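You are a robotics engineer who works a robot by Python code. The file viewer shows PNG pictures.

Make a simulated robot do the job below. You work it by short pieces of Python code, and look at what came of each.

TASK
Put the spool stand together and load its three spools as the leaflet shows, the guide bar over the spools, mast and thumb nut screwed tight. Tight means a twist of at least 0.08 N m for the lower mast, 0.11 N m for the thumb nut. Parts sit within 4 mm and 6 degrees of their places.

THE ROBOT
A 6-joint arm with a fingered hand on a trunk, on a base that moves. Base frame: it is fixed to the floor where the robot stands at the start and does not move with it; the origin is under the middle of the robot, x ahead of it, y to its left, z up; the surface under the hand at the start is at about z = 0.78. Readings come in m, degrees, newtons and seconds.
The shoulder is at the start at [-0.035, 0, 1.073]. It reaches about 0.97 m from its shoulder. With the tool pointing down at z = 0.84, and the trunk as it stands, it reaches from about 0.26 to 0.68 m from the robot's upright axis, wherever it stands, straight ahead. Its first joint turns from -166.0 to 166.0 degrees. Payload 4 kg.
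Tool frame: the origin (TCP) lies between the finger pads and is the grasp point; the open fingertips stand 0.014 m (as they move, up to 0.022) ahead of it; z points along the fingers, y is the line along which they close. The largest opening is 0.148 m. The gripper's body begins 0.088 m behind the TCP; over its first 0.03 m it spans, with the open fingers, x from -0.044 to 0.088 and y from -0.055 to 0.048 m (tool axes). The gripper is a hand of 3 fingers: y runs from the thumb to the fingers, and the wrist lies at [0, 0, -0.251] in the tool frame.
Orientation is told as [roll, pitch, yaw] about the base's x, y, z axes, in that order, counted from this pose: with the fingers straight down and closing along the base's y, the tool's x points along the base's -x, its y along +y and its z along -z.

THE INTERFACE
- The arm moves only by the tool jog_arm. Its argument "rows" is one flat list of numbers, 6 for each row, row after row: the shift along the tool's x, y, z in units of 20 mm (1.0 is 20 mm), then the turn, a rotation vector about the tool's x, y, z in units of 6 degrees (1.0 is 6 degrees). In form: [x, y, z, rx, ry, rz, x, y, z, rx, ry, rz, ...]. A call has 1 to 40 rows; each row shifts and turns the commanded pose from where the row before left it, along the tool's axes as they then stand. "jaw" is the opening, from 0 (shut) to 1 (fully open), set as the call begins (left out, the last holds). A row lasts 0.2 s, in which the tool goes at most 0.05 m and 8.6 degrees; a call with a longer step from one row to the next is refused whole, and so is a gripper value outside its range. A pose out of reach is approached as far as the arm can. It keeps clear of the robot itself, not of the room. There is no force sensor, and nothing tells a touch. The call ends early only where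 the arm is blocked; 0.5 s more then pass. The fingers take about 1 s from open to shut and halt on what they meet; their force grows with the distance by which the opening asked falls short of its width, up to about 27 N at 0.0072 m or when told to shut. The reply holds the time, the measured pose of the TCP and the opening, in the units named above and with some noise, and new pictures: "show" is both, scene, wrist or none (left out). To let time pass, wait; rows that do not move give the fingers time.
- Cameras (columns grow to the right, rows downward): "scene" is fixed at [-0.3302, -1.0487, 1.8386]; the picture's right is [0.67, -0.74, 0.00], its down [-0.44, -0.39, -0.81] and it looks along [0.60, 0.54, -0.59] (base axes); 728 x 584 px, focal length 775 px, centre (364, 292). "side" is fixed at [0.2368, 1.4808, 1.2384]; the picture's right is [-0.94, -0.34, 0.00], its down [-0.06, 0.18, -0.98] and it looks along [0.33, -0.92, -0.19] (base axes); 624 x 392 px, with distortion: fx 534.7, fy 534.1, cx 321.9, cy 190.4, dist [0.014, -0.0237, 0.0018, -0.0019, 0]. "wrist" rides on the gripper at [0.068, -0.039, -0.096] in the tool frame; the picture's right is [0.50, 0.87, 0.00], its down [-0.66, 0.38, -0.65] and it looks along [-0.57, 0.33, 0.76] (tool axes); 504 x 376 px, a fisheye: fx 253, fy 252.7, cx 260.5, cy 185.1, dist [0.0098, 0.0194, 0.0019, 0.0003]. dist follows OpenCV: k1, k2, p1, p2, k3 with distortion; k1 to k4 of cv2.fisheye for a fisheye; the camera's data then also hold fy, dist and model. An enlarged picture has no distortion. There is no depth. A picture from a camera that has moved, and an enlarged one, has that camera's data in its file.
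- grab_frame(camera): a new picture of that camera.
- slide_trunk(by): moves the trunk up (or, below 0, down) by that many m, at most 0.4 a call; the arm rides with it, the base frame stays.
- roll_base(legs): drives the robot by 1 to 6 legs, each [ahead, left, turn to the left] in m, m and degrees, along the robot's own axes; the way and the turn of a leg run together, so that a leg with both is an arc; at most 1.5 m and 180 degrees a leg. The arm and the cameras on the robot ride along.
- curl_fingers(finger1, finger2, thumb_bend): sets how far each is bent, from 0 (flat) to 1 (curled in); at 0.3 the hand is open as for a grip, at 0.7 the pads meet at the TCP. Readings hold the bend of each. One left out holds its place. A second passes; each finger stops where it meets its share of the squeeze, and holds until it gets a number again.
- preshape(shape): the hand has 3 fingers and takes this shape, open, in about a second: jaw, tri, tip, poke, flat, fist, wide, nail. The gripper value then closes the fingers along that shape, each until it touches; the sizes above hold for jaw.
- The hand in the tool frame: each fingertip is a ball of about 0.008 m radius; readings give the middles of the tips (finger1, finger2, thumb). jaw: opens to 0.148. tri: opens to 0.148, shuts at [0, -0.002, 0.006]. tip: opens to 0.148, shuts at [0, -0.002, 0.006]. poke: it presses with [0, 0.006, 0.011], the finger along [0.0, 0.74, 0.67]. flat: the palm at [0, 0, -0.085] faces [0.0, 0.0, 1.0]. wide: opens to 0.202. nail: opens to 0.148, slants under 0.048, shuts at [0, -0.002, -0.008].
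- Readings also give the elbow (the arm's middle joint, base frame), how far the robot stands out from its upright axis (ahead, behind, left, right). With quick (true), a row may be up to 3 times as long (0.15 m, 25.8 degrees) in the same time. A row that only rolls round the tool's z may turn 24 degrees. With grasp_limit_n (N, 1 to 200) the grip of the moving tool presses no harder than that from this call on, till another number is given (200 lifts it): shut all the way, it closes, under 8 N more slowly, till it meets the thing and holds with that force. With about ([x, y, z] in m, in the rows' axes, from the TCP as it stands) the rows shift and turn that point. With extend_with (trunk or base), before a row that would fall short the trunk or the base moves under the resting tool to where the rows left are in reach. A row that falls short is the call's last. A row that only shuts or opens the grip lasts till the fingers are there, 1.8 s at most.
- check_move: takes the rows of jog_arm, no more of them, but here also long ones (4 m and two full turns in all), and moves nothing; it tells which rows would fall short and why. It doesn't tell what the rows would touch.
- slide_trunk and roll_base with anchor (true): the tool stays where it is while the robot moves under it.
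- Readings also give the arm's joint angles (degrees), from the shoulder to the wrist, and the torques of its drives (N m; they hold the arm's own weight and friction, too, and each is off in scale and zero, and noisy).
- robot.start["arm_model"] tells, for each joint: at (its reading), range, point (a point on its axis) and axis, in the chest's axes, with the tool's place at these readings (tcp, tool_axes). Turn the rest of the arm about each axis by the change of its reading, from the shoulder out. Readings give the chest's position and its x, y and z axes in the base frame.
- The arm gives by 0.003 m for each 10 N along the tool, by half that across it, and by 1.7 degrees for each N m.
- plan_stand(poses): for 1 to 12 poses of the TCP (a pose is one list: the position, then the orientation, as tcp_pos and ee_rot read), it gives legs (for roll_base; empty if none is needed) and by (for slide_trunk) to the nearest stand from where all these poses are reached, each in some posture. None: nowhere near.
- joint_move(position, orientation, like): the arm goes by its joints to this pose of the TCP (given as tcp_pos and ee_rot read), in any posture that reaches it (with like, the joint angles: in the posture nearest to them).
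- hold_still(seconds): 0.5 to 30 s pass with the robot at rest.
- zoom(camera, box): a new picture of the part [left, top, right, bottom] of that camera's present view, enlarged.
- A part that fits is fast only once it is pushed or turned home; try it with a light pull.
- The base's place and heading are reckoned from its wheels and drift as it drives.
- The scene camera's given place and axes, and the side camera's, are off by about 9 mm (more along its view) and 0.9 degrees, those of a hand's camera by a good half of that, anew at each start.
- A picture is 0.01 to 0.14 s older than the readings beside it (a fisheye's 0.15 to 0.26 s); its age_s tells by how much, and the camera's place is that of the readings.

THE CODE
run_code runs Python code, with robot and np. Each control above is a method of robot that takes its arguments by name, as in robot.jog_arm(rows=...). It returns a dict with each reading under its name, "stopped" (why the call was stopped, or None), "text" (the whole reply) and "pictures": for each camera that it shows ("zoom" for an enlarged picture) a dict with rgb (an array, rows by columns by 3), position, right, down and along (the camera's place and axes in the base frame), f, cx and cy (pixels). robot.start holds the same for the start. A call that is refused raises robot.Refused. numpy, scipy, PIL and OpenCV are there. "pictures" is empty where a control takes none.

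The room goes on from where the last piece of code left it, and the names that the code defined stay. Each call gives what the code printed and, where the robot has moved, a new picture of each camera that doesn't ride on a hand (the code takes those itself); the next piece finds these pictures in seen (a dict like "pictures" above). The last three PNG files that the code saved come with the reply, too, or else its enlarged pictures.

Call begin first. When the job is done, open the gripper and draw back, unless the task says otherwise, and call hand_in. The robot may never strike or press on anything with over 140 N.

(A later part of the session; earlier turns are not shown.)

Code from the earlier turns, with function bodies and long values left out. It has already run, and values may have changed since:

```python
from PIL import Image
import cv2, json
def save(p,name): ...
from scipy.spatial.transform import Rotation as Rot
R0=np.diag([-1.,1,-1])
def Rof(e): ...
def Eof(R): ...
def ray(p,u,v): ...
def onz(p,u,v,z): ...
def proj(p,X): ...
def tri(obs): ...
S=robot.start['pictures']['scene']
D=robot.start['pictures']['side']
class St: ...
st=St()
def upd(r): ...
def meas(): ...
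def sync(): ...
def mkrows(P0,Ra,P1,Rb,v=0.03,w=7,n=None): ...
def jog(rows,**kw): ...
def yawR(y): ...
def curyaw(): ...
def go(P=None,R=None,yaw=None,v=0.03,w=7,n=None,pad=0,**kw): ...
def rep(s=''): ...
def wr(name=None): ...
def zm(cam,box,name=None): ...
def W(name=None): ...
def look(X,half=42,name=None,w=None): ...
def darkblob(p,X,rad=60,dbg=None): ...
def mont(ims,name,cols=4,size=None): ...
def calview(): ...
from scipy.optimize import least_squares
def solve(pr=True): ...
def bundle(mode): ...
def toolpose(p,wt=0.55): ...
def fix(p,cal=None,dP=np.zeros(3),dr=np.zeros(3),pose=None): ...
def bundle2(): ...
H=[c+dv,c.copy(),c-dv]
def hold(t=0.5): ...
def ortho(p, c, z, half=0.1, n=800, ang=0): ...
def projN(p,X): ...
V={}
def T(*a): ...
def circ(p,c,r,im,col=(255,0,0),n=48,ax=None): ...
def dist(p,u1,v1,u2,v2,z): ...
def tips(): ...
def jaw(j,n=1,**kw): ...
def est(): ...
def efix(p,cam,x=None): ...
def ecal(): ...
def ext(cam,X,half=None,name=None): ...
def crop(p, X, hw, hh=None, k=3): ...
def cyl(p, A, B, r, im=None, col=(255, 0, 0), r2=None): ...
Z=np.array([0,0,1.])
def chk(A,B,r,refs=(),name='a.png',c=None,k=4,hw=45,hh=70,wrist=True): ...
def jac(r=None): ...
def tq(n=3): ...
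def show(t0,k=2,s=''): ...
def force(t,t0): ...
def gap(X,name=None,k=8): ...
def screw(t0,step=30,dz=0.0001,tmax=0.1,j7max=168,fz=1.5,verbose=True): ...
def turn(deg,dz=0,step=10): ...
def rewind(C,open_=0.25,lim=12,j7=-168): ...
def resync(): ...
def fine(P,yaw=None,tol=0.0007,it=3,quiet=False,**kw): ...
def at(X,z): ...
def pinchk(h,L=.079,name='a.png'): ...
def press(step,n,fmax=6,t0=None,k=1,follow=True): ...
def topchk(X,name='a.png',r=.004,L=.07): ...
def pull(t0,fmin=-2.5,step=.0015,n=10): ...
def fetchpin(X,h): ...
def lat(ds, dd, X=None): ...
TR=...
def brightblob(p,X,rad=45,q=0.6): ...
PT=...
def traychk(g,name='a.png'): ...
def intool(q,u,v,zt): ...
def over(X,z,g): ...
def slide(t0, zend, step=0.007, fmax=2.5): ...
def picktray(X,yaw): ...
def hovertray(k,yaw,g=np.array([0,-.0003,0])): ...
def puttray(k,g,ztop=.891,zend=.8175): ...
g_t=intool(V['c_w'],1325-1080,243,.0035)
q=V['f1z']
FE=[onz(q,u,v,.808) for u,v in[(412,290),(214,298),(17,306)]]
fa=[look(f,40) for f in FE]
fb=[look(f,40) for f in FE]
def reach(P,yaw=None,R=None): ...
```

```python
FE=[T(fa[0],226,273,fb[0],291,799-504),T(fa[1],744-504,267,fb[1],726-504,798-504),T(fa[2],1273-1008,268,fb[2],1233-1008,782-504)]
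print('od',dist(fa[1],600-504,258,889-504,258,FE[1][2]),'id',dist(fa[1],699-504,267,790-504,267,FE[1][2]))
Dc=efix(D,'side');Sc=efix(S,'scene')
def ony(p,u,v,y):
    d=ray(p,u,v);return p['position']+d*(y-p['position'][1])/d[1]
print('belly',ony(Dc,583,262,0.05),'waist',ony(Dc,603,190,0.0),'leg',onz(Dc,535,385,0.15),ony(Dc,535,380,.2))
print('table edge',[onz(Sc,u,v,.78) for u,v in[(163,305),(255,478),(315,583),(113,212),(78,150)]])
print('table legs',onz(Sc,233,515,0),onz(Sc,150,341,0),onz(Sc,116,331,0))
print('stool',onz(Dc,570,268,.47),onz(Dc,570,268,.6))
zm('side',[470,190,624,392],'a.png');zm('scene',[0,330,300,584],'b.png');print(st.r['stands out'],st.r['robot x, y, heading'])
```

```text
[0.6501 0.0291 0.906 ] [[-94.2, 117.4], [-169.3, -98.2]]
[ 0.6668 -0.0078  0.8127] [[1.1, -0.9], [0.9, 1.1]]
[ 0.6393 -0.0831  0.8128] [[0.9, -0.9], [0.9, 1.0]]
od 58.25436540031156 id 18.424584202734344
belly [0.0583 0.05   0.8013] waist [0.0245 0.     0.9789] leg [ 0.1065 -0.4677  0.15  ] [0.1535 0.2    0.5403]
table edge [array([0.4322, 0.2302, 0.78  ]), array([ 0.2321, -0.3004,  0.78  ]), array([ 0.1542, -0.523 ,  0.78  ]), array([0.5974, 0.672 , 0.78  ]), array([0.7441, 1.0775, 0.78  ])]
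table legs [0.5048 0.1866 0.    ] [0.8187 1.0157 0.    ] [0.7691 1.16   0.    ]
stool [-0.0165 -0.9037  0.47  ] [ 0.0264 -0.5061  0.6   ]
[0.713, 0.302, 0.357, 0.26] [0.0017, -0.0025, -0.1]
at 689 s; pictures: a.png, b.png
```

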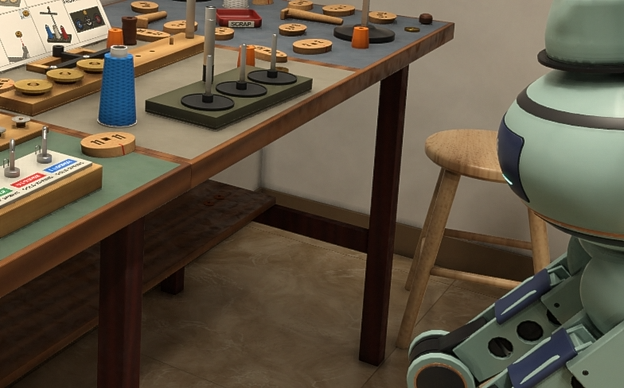

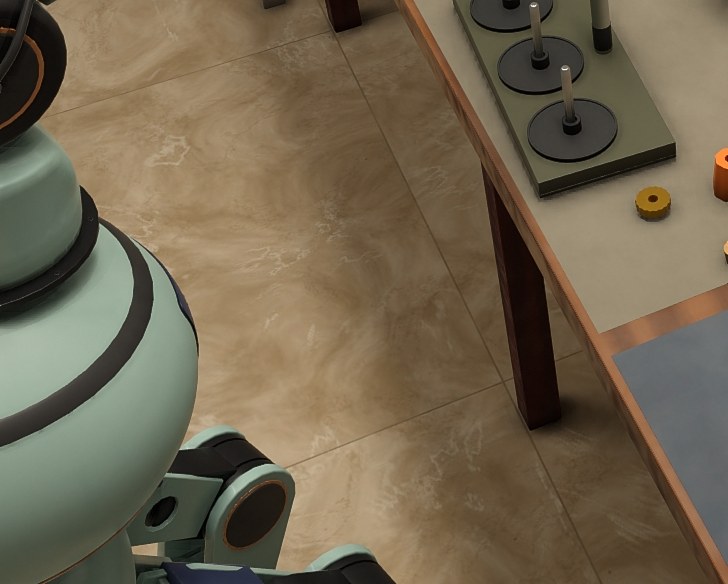

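```python
FE[0]=onz(fa[0],226,273,.8127);print(FE[0])
ODO=dict(R=np.eye(3),t=np.zeros(3))
def meas(): return ODO['R']@np.array(st.r['tcp_pos'])+ODO['t'],ODO['R']@Rof(st.r['ee_rot'])
def _w(p):
    p['position']=ODO['R']@p['position']+ODO['t']
    for k in('right','down','along'): p[k]=ODO['R']@p[k]
    return p
def wr(name=None):
    p=_w(robot.grab_frame(camera='wrist')['pictures']['wrist']); p['tcp']=meas()
    if name: save(p,name)
    return p
def zm(cam,box,name=None):
    p=robot.zoom(camera=cam,box=[float(b) for b in box])['pictures']['zoom']; p['tcp']=meas()
    if cam=='wrist': _w(p)
    if name: save(p,name)
    return p
TILES=[[140,5,270,135],[260,5,390,135],[140,110,270,240],[260,110,390,240]]
def tiles(): hold();return [fix(zm('wrist',b)) for b in TILES]
RP=[([.53,-.12,.99],-52),([.47,-.17,.99],-142)]
REF=[]
for P,y in RP:
    go(P,yaw=y);fine(P,quiet=True);REF.append(tiles())
def register(apply=True,which=(0,1),z=.79):
    A=[];B=[];ids=[]
    for j in which:
        P,y=RP[j];go(P,yaw=y);fine(P,quiet=True);cur=tiles()
        for r_,c_ in zip(REF[j],cur):
            g=[cv2.createCLAHE(2,(4,4)).apply(cv2.cvtColor(np.asarray(x['rgb']).astype(np.uint8),cv2.COLOR_RGB2GRAY)) for x in(r_,c_)]
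            p0=cv2.goodFeaturesToTrack(g[0],60,.05,15,blockSize=9)
            if p0 is None: continue
            p1,ok,_=cv2.calcOpticalFlowPyrLK(g[0],g[1],p0,None,winSize=(41,41),maxLevel=4)
            p2,ok2,_=cv2.calcOpticalFlowPyrLK(g[1],g[0],p1,None,winSize=(41,41),maxLevel=4)
            for a,b,c,o in zip(p0[:,0],p1[:,0],p2[:,0],ok[:,0]*ok2[:,0]):
                if o and np.linalg.norm(a-c)<.5: A.append(onz(r_,*a,z)[:2]);B.append(onz(c_,*b,z)[:2]);ids.append(j)
    A=np.array(A);B=np.array(B);ids=np.array(ids);c=np.array([.45,-.08]);d=B-c
    f=lambda x:np.r_[(B+x[:2]+x[2]*np.c_[-d[:,1],d[:,0]]-A).ravel()]*1e3
    s=least_squares(f,np.r_[np.median(A-B,0),0],loss='cauchy',f_scale=.3,x_scale=.001);e=np.linalg.norm(s.fun.reshape(-1,2),axis=1)
    print('reg n',len(A),'inl',(e<.6).sum(),'shift mm',s.x[:2]*1e3,'deg',np.degrees(s.x[2]),[np.round(np.median(s.fun.reshape(-1,2)[ids==j],0),2) for j in which])
    if apply:
        Rz=Rot.from_rotvec([0,0,s.x[2]]).as_matrix();c3=np.r_[c,0];t=c3-Rz@c3+np.r_[s.x[:2],0]
        ODO['R']=Rz@ODO['R'];ODO['t']=Rz@ODO['t']+t;st.R=Rz@st.R;st.P=Rz@st.P+t
    return s.x
def roll(legs,**kw):
    r=upd(robot.roll_base(legs=legs,**kw));hold();P,R=est();st.P=P
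    e=Rot.from_matrix(R@R0.T).as_euler('xyz',degrees=True);st.R=R if max(abs(e[0]),abs(e[1]))>.7 else R
    print(r['robot x, y, heading'],r['stands out'],r['stopped']);rep()
go([.43,-.12,1.0],yaw=-52)
roll([[.07,-.025,0]])
register()
```

```text
[0.6945 0.0673 0.8127]
[0.0682, -0.0246, 0.3] [0.518, 0.303, 0.358, 0.26] None
 P [ 0.4996 -0.1446  0.9998] E [0.0, 0.0, -52.2] err mm [ 0.3 -0.2  0. ] deg [-0.1  0.  -0. ] op 0.1481 tq [1.86, -14.83, -0.8, -5.62, 0.01, 0.0, -0.04] j [15.7, 11.8, 0.0, 102.0, 3.1, 57.0, -54.8]
reg n 244 inl 134 shift mm [-0.2669 -0.029 ] deg -0.04054913271568783 [array([0.1 , 0.04]), array([-0.45, -1.69])]
at 715 s; pictures: scene, side, 1588_zoom.png, 1589_zoom.png, 1590_zoom.png
```

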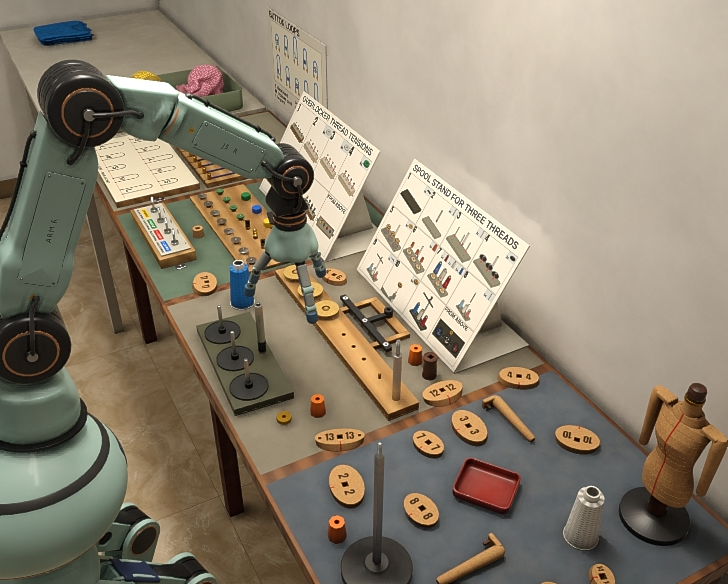

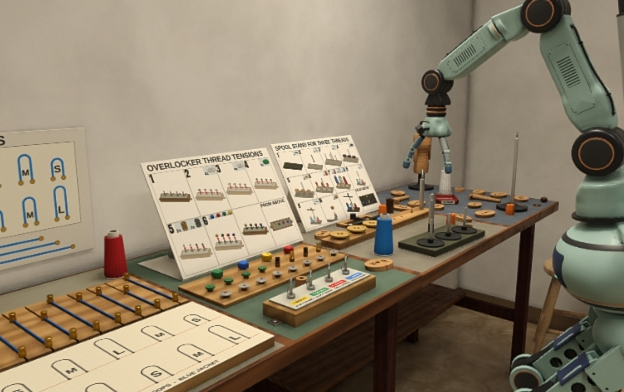

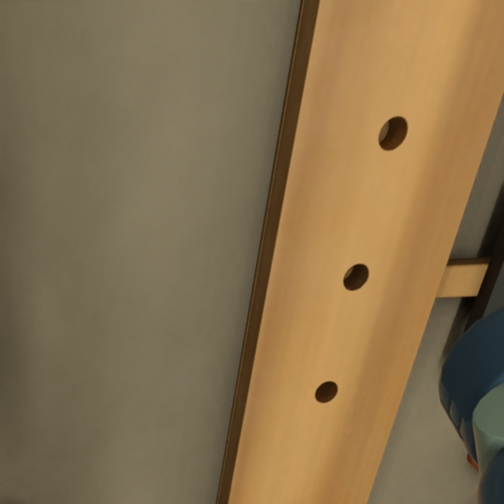

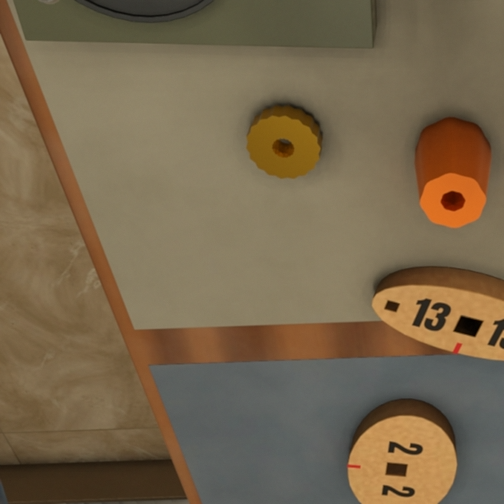

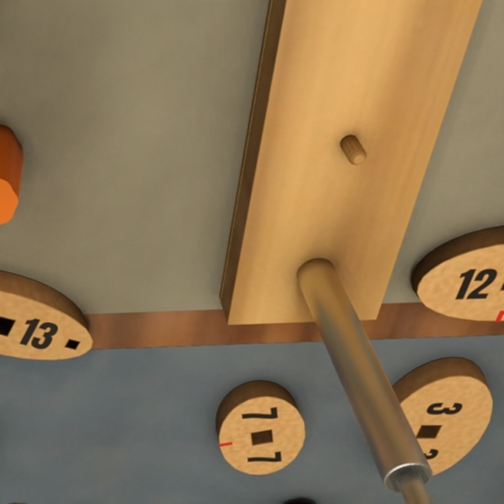

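```python
ODO['t']=ODO['t']+[.0002,.0007,0]
def feltchk(g,name='a.png',refs=()):
    ims=[]
    for cam in('scene','side'):
        q=crop(ext(cam,g),g,130 if cam=='scene' else 90,90 if cam=='scene' else 60,k=2 if cam=='scene' else 3);V['c_'+cam]=q
        im=cyl(q,g,g-Z*.0045,.029);circ(q,g,.0092,im);ims.append(im)
    q=look(g,42);V['c_w']=q;im=cyl(q,g,g-Z*.0045,.029);circ(q,g,.0092,im);ims.append(im)
    for a_,b_,r_ in refs:
        for q,im in zip([V['c_scene'],V['c_side'],V['c_w']],ims): cyl(q,a_,b_,r_,im,col=(0,255,0))
    mont(ims,name)
def gofelt(X,yaw=8):
    go([st.P[0],st.P[1],.96]);go([X[0]-.03,X[1],.96],yaw=yaw,jaw=.49);go([X[0],X[1],.86]);fine([X[0],X[1],.835],quiet=True);fine([X[0],X[1],.8175],v=.006,tol=.0005)
gofelt(FE[2]);feltchk(FE[2]);W('b.png');print(tips())
```

```text
fine [ 0.6393 -0.0831  0.8175] err [ 0.1  0.4 -0.3] it 0 E [-0.1, 0.1, 7.8]
[[ 0.0378  0.0221  0.0059]
 [-0.0379  0.0221  0.0062]
 [-0.0001 -0.044   0.0057]]
at 726 s; pictures: scene, side, a.png, b.png
```

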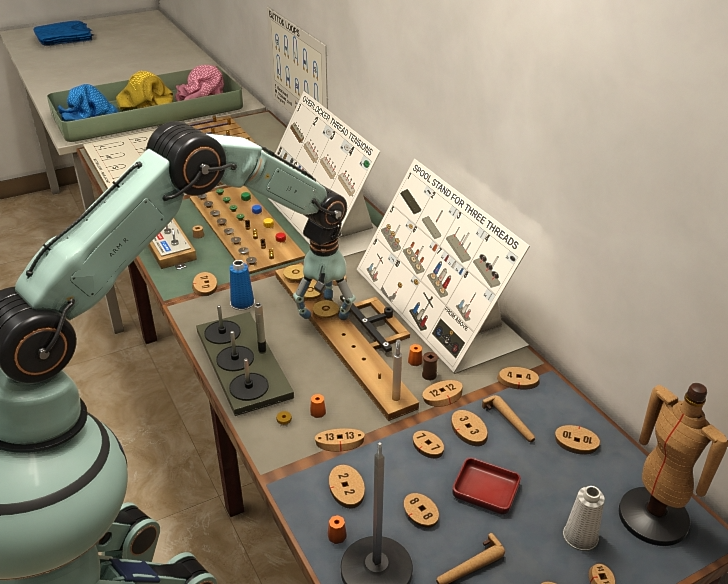

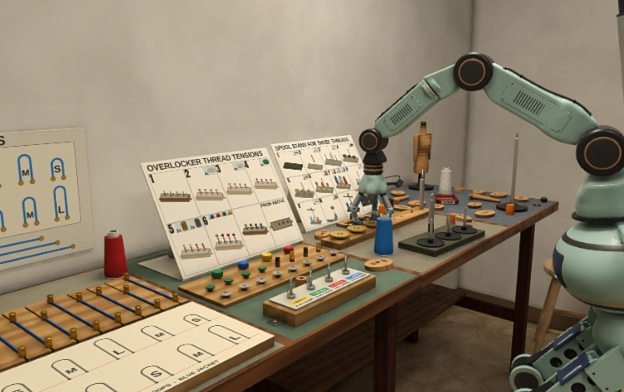

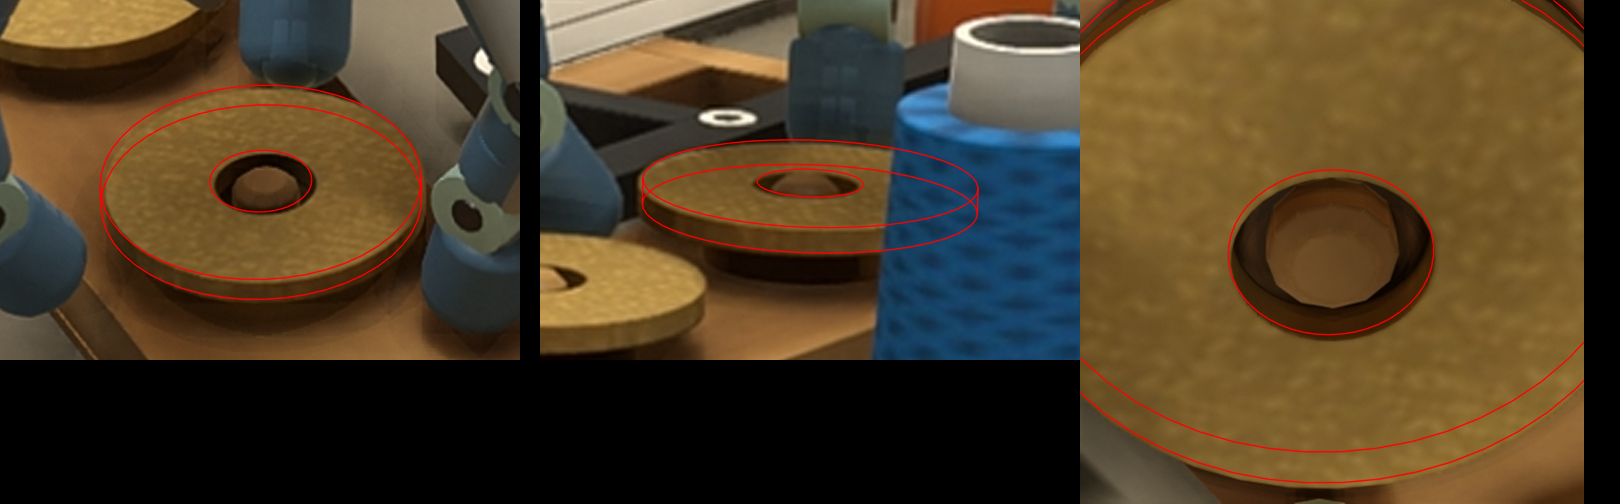

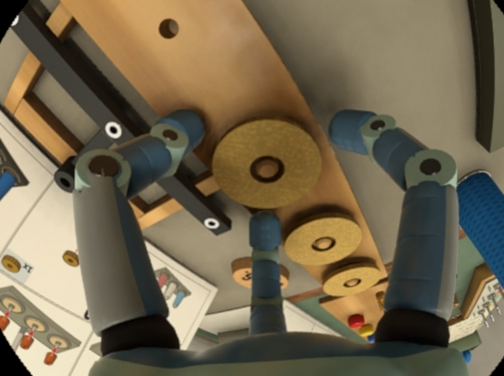

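```python
def grabfelt():
    go(st.P-Z*.0005);jaw(.43,2);jaw(0,5,grasp_limit_n=5);print(st.r['opening'],tips().tolist())
    go(st.P+Z*.012,v=.003);resync();go(st.P+Z*.03,v=.01);hold();print(st.r['opening'])
    P,R=est();feltchk(P-Z*.0043,'b.png')
grabfelt()
```

```text
0.0544 [[0.0303, 0.0169, 0.0061], [-0.0297, 0.0171, 0.0064], [0.0, -0.0353, 0.0062]]
0.0546
at 732 s; pictures: scene, side, b.png
```

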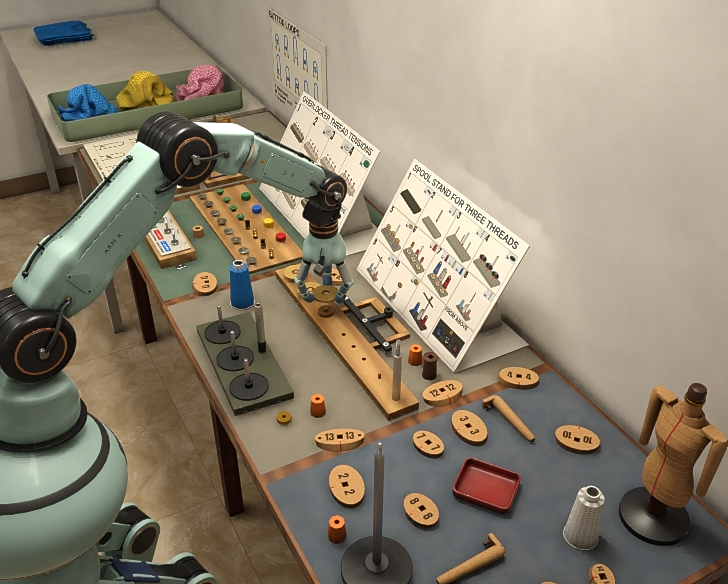

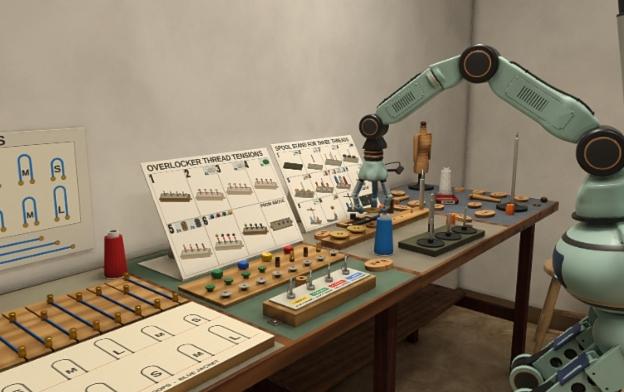

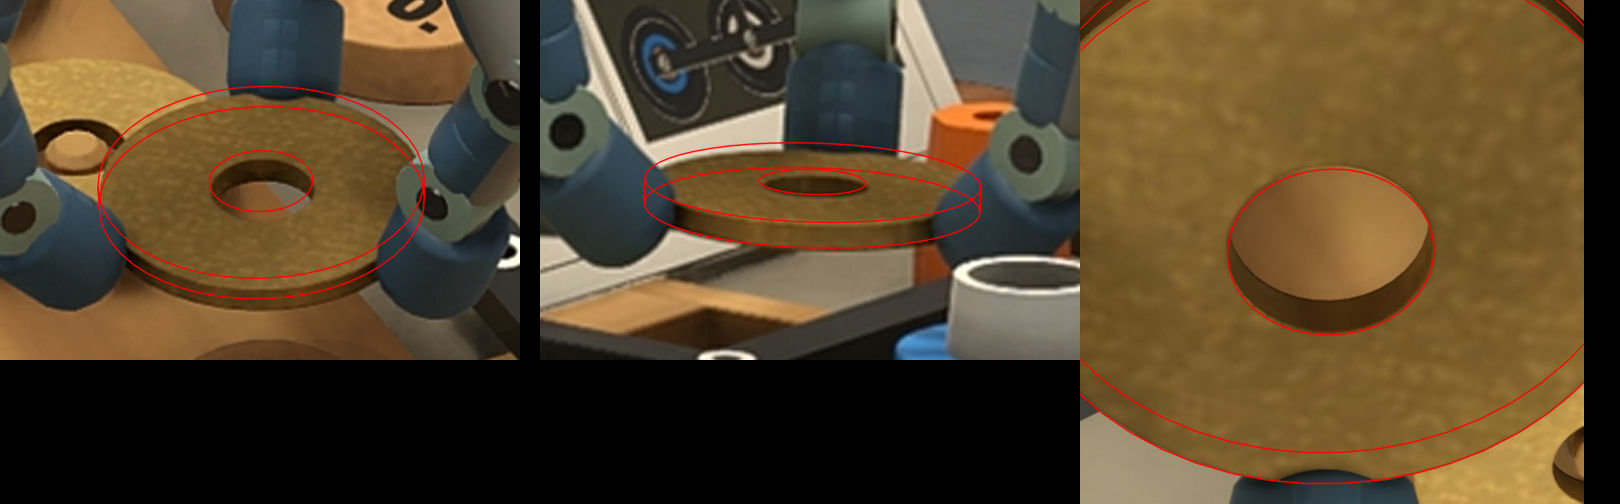

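```python
HUB=[np.array([h[0],h[1],.8137]) for h in H]
def hoverfelt(k,yaw=8):
    go([st.P[0],st.P[1],.955],v=.02);go([PT[k][0],PT[k][1],.955],yaw=yaw);go([PT[k][0],PT[k][1],.91]);fine([PT[k][0],PT[k][1],.892],v=.01,quiet=True)
    go([HUB[k][0],HUB[k][1],.84],v=.008);fine([HUB[k][0],HUB[k][1],.826],v=.006,tol=.0005);rep()
    P,R=est();feltchk(np.array([HUB[k][0],HUB[k][1],P[2]-.0048]),refs=[(HUB[k],HUB[k]-Z*.0105,.008),(PT[k],HUB[k],.004)])
hoverfelt(2)
```

```text
fine [ 0.3663 -0.1365  0.826 ] err [-0.2 -0.1  0.4] it 2 E [-0.1, 0.2, 7.7]
 P [ 0.3668 -0.1371  0.8252] E [-0.1, 0.2, 7.7] err mm [ 0.2 -0.6 -0.4] deg [0.1 0.2 0.3] op 0.0538 tq [2.03, -13.42, -0.74, -2.4, -0.01, 0.01, -0.03] j [19.1, 17.5, 0.0, 134.2, 9.1, 19.4, -125.2]
at 745 s; pictures: scene, side, a.png
```

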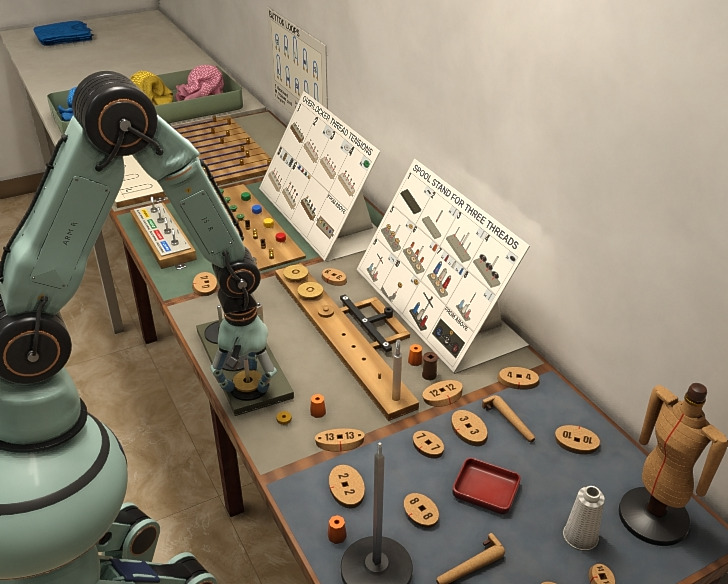

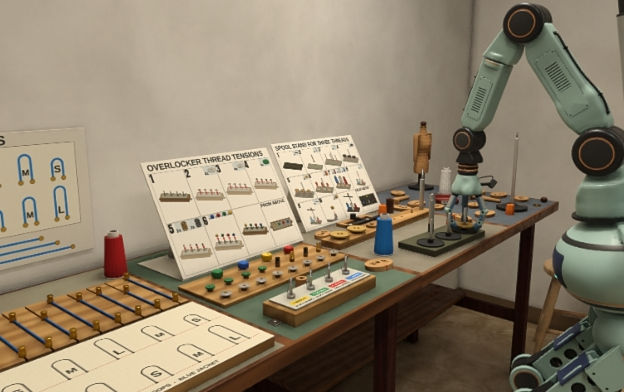

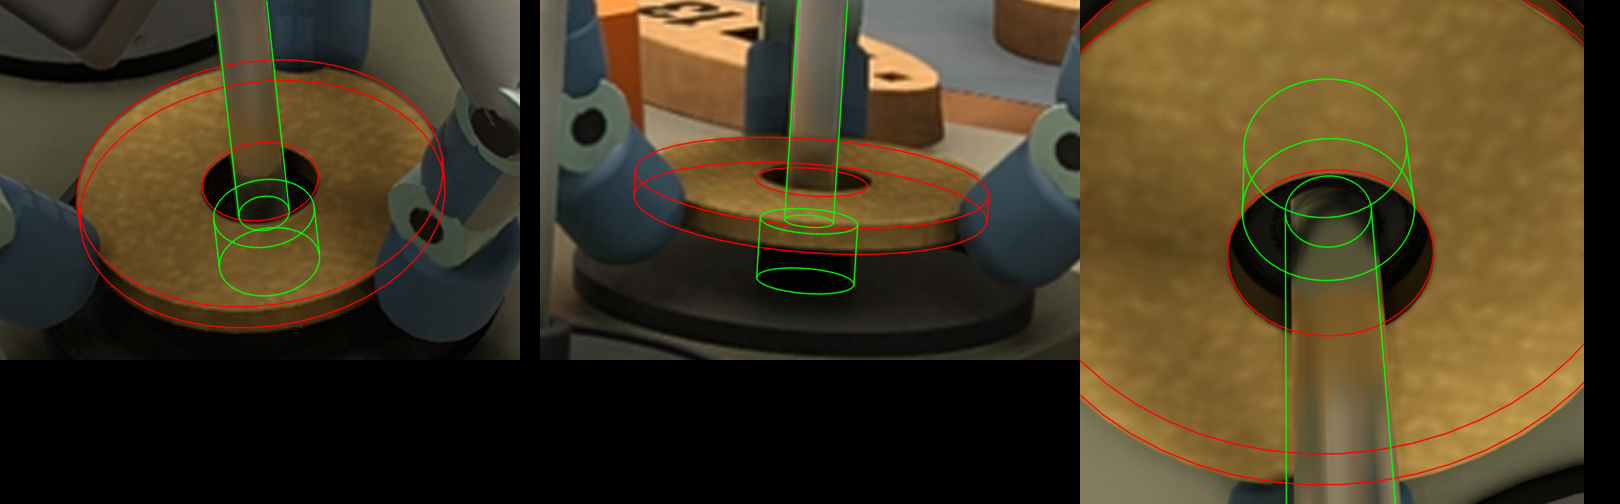

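```python
def putfelt(k,d=(0,0)):
    go(st.P+[d[0],d[1],0])
    t0=press(.0012,9,fmax=1.2,follow=False)
    go(st.P+Z*.0007);jaw(.47,4);resync();go(st.P+Z*.08,v=.015);hold()
    feltchk(np.array([HUB[k][0],HUB[k][1],.8085]),'b.png',refs=[(HUB[k],HUB[k]-Z*.005,.008)])
for h in HUB: h[2]=.8143
putfelt(2,(.0004,.0003))
```

```text
cmd z 0.8244 P [ 0.3667 -0.1368  0.824 ] lag -0.4 F [-0. -0. -0.] op 0.0538
cmd z 0.8232 P [ 0.3669 -0.1362  0.8221] lag -1.1 F [-0.1 -0.3 -0.1] op 0.0541
cmd z 0.8220 P [ 0.3672 -0.1362  0.8219] lag -0.1 F [ 0.2  0.3 -0.4] op 0.054
cmd z 0.8208 P [ 0.3665 -0.1354  0.8201] lag -0.7 F [ 0.2  0.  -0.4] op 0.054
cmd z 0.8196 P [ 0.3672 -0.1363  0.8185] lag -1.0 F [ 0.1 -0.1 -0.1] op 0.054
cmd z 0.8184 P [ 0.3663 -0.1365  0.8189] lag 0.5 F [0.3 0.1 0.1] op 0.054
cmd z 0.8172 P [ 0.3662 -0.1366  0.8185] lag 1.3 F [-0.3 -0.2  2.4] op 0.0548
at 757 s; pictures: scene, side, b.png
```

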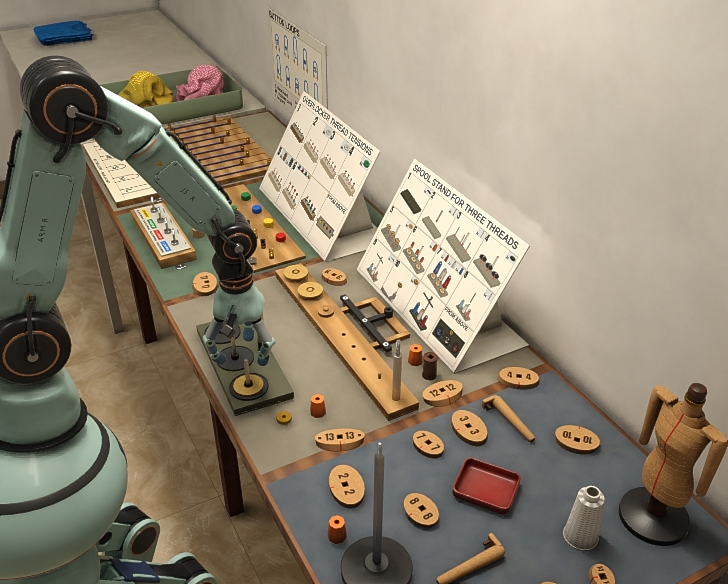

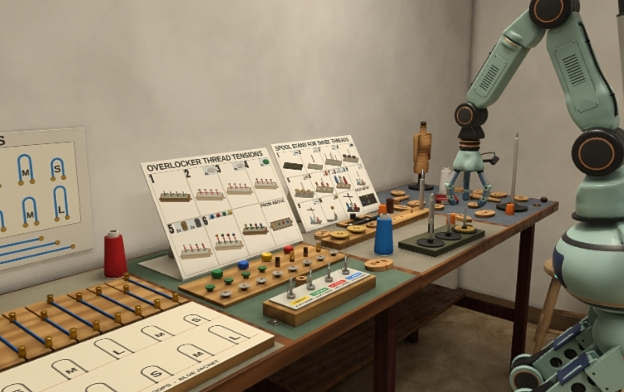

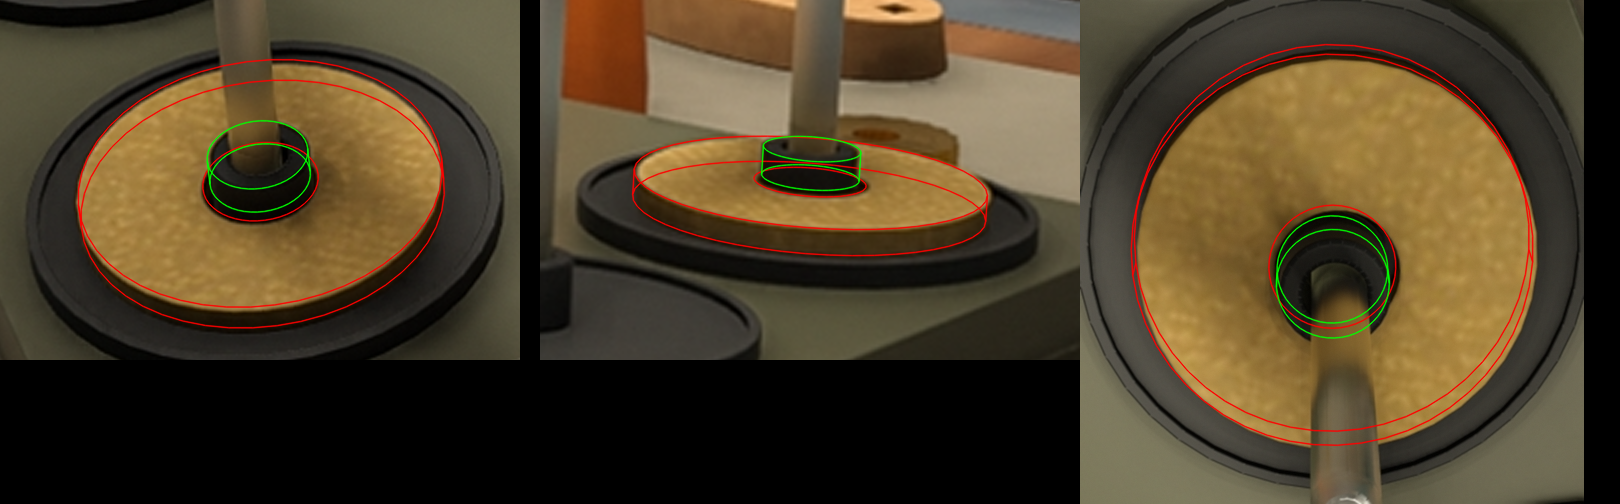

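```python
gofelt(FE[1]);grabfelt()
assert .05<st.r['opening']<.06
hoverfelt(1,6)
```

```text
fine [ 0.6668 -0.0078  0.8175] err [ 0.1 -0.2 -0.1] it 1 E [-0.1, 0.1, 7.8]
0.0528 [[0.0299, 0.0166, 0.0063], [-0.0306, 0.018, 0.0053], [-0.0002, -0.0343, 0.006]]
0.0528
fine [ 0.4037 -0.0524  0.826 ] err [ 0.4 -0.4 -0.2] it 2 E [0.1, -0.1, 5.8]
 P [ 0.4036 -0.0521  0.8263] E [0.1, -0.1, 5.8] err mm [ 0.2 -0.1  0.1] deg [-0.1 -0.1  0.2] op 0.0526 tq [1.49, -13.9, -0.77, -2.62, -0.02, 0.01, -0.04] j [4.7, 18.3, 0.0, 130.7, 2.4, 21.4, -102.6]
at 786 s; pictures: scene, side, b.png, a.png
```

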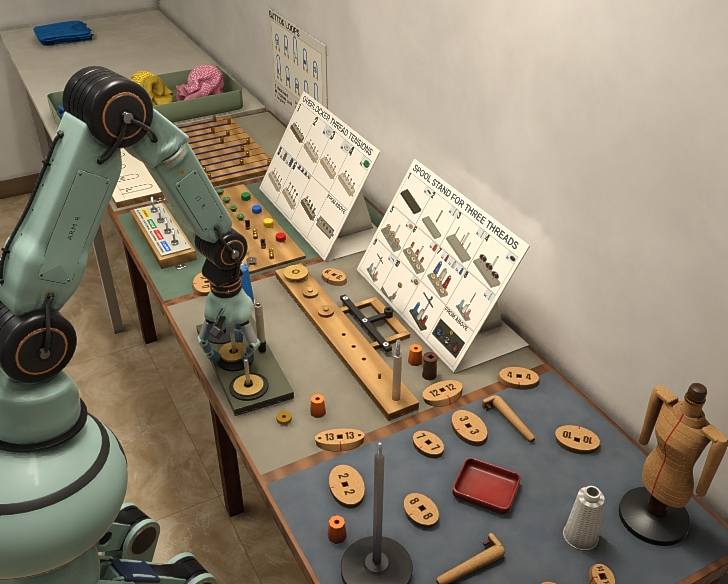

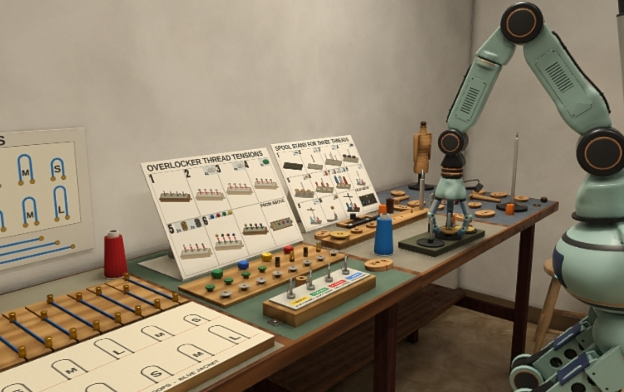

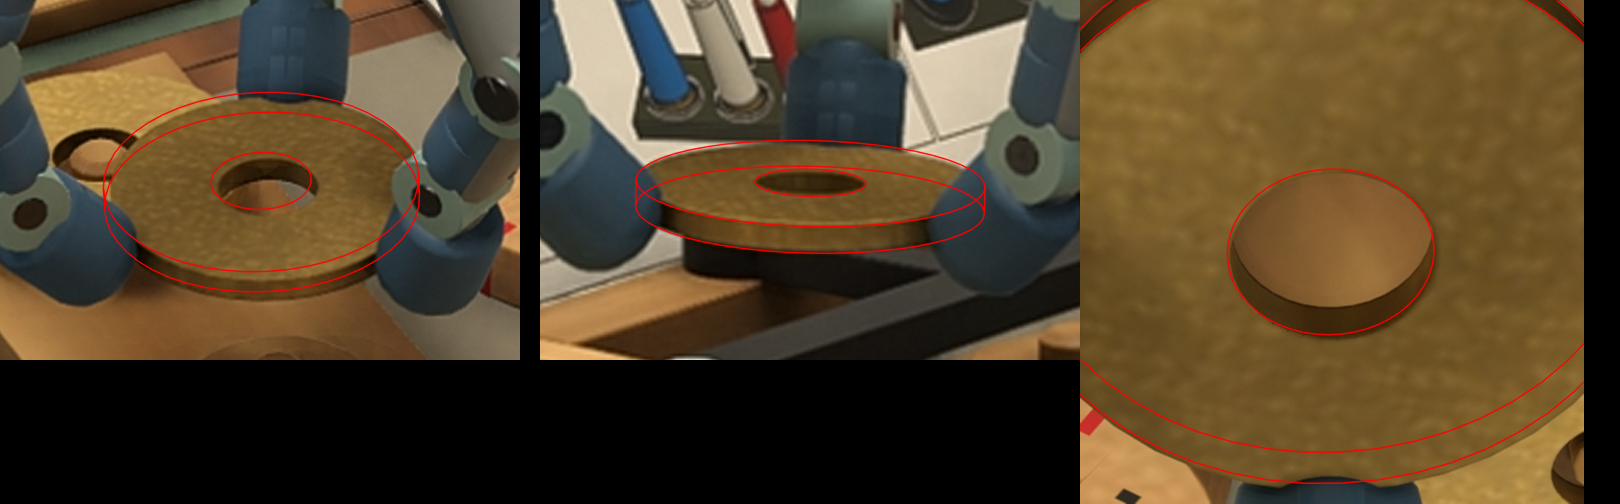

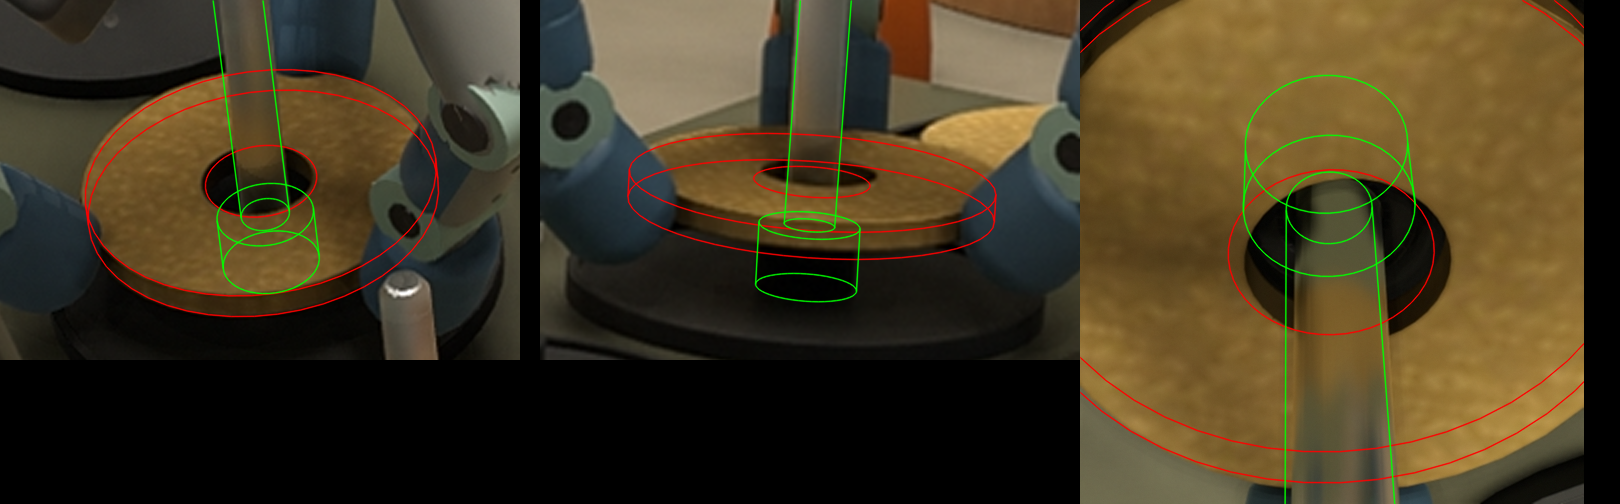

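```python
putfelt(1,(.0007,-.0007))
import shutil;shutil.copy('b.png','c.png')
gofelt(FE[0]);grabfelt()
assert .05<st.r['opening']<.06
hoverfelt(0,8)
im=Image.open('c.png');im.save('c.png')
```

```text
cmd z 0.8250 P [ 0.4042 -0.0532  0.8248] lag -0.2 F [-0. -0. -0.] op 0.0526
cmd z 0.8238 P [ 0.4038 -0.054   0.8241] lag 0.3 F [ 0.1  0.1 -0.2] op 0.0526
cmd z 0.8226 P [ 0.4044 -0.0521  0.8234] lag 0.8 F [ 0.2 -0.1 -0.4] op 0.0526
cmd z 0.8214 P [ 0.4037 -0.0532  0.8228] lag 1.4 F [ 0.2  0.  -0.2] op 0.0527
cmd z 0.8202 P [ 0.4036 -0.0529  0.8208] lag 0.6 F [ 0.2  0.3 -0.3] op 0.0527
cmd z 0.8190 P [ 0.4038 -0.0526  0.8188] lag -0.2 F [ 0.3  0.1 -1.1] op 0.0527
cmd z 0.8178 P [ 0.4027 -0.0526  0.818 ] lag 0.1 F [ 0.3  0.3 -0.4] op 0.0527
cmd z 0.8166 P [ 0.4026 -0.0526  0.8177] lag 1.0 F [-0.   0.2  2. ] op 0.0525
fine [0.6945 0.0673 0.8175] err [-0.1  0.   0. ] it 1 E [-0.1, -0.1, 7.8]
0.0539 [[0.0291, 0.0173, 0.0057], [-0.0298, 0.0175, 0.0063], [0.0001, -0.0351, 0.0055]]
0.0536
fine [0.4411 0.0318 0.826 ] err [ 0.1 -0.2  0.1] it 0 E [-0.1, -0.1, 7.9]
 P [0.4406 0.0314 0.8254] E [-0.1, -0.1, 7.9] err mm [-0.3 -0.6 -0.5] deg [ 0.1 -0.1  0.1] op 0.0535 tq [1.01, -15.44, -0.64, -2.98, -0.01, 0.05, -0.03] j [-7.8, 21.8, 0.0, 123.2, -3.2, 25.3, -87.1]
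at 825 s; pictures: scene, side, b.png, a.png, c.png
```

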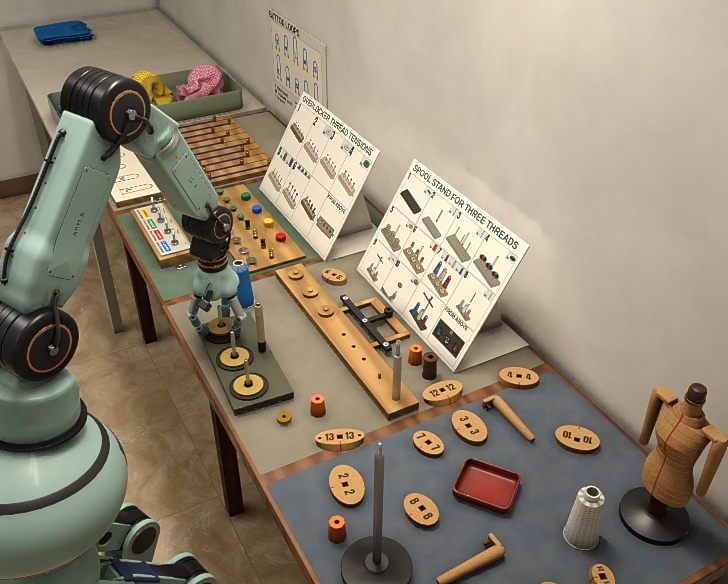

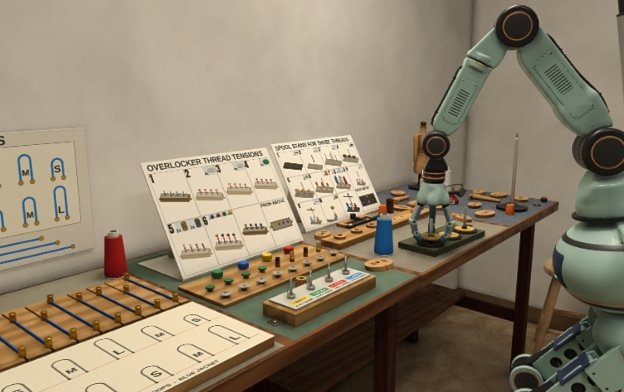

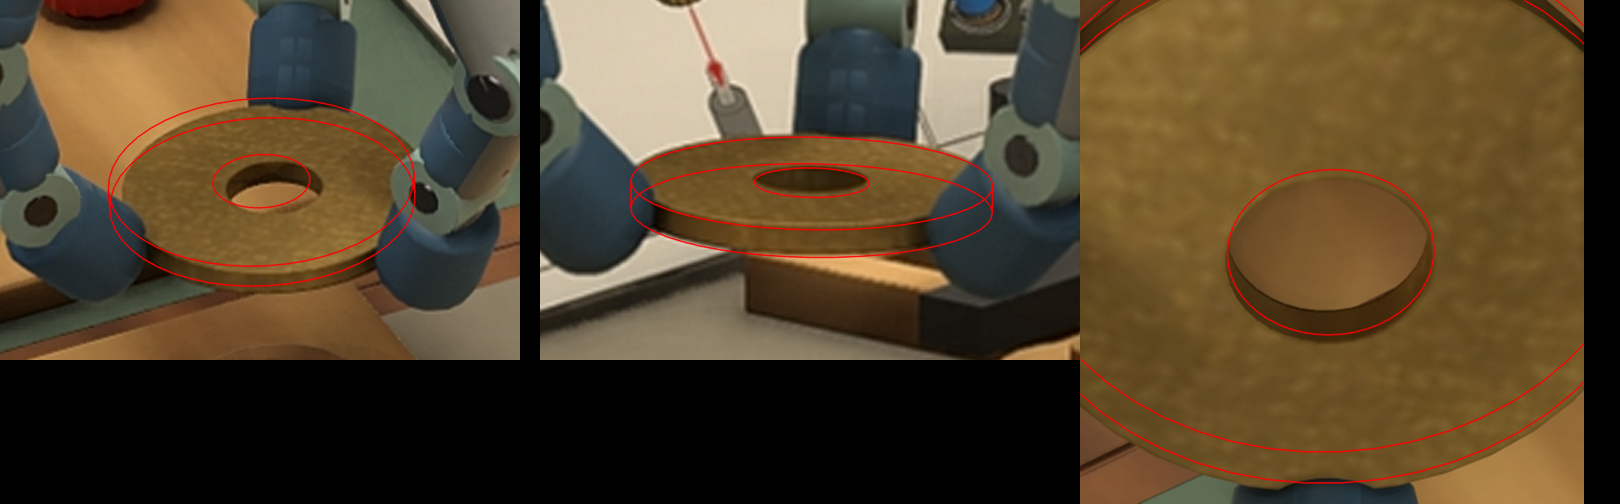

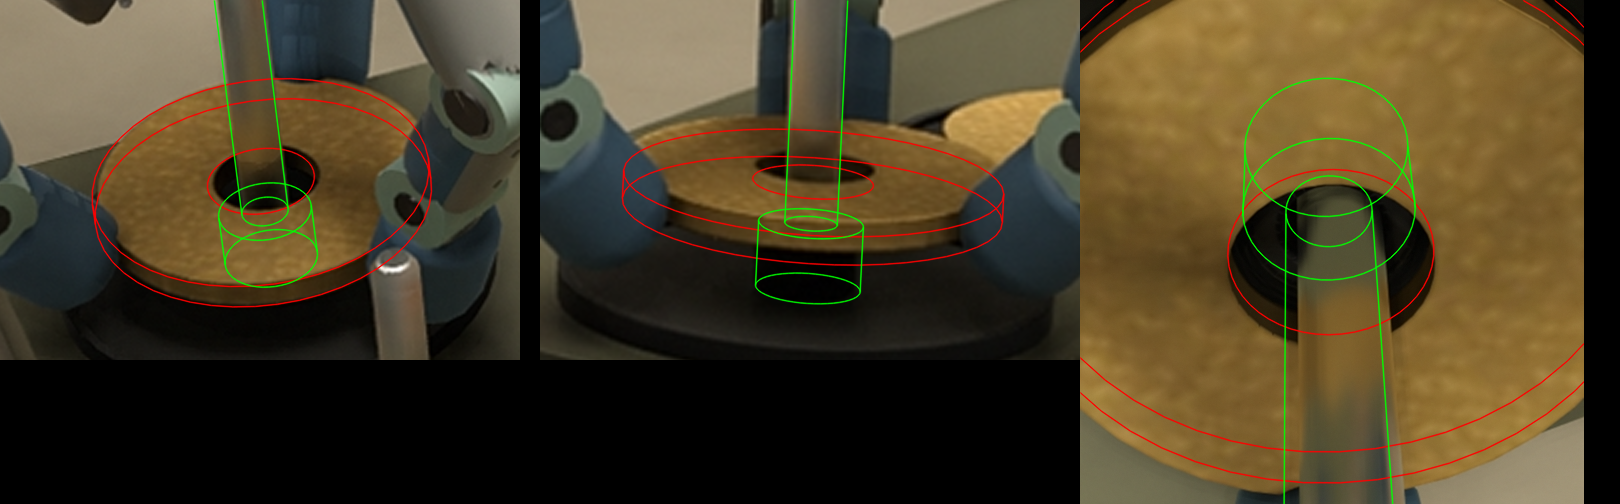

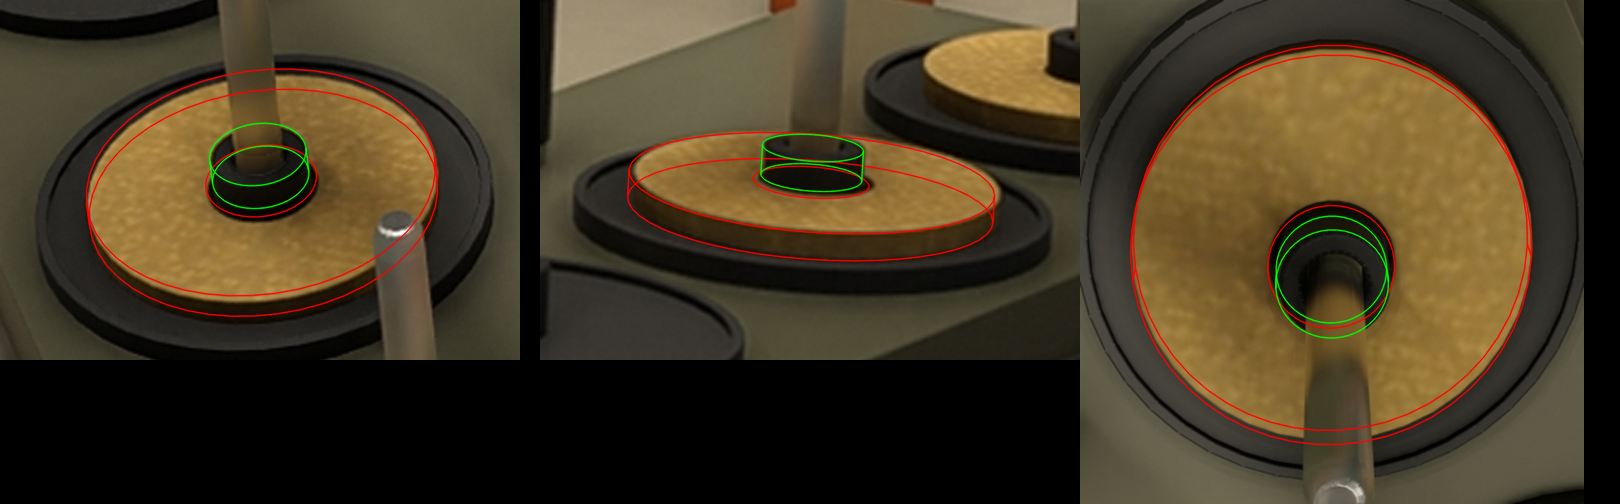

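```python
putfelt(0,(-.0003,.0004))
go([st.P[0],st.P[1],.98]);go([.62,-.13,.99],yaw=-52,jaw=1);hold()
w=W();Image.fromarray(np.rot90(w['rgb'],2).copy()).save('c.png')
ims=[np.rot90(zm('wrist',b)['rgb'],2) for b in([250,130,350,230],[180,130,280,230],[250,190,350,290],[160,190,260,290])]
mont(ims,'a.png',cols=2)
```

```text
cmd z 0.8247 P [0.4409 0.0326 0.8248] lag 0.1 F [-0. -0. -0.] op 0.0535
cmd z 0.8235 P [0.4414 0.0315 0.8235] lag 0.0 F [ 0.1 -0.1 -0.3] op 0.0535
cmd z 0.8223 P [0.4402 0.032  0.8222] lag -0.1 F [ 0.1  0.2 -0.2] op 0.0536
cmd z 0.8211 P [0.4399 0.0309 0.8216] lag 0.5 F [ 0.1  0.  -0.2] op 0.0536
cmd z 0.8199 P [0.4405 0.0313 0.82  ] lag 0.2 F [ 0.1  0.1 -0.2] op 0.0536
cmd z 0.8187 P [0.4407 0.0312 0.8191] lag 0.4 F [ 0.2  0.2 -0.8] op 0.0536
cmd z 0.8175 P [0.4402 0.0316 0.8182] lag 0.7 F [-0.4 -0.4  1.2] op 0.0542
at 841 s; pictures: scene, side, b.png, c.png, a.png
```

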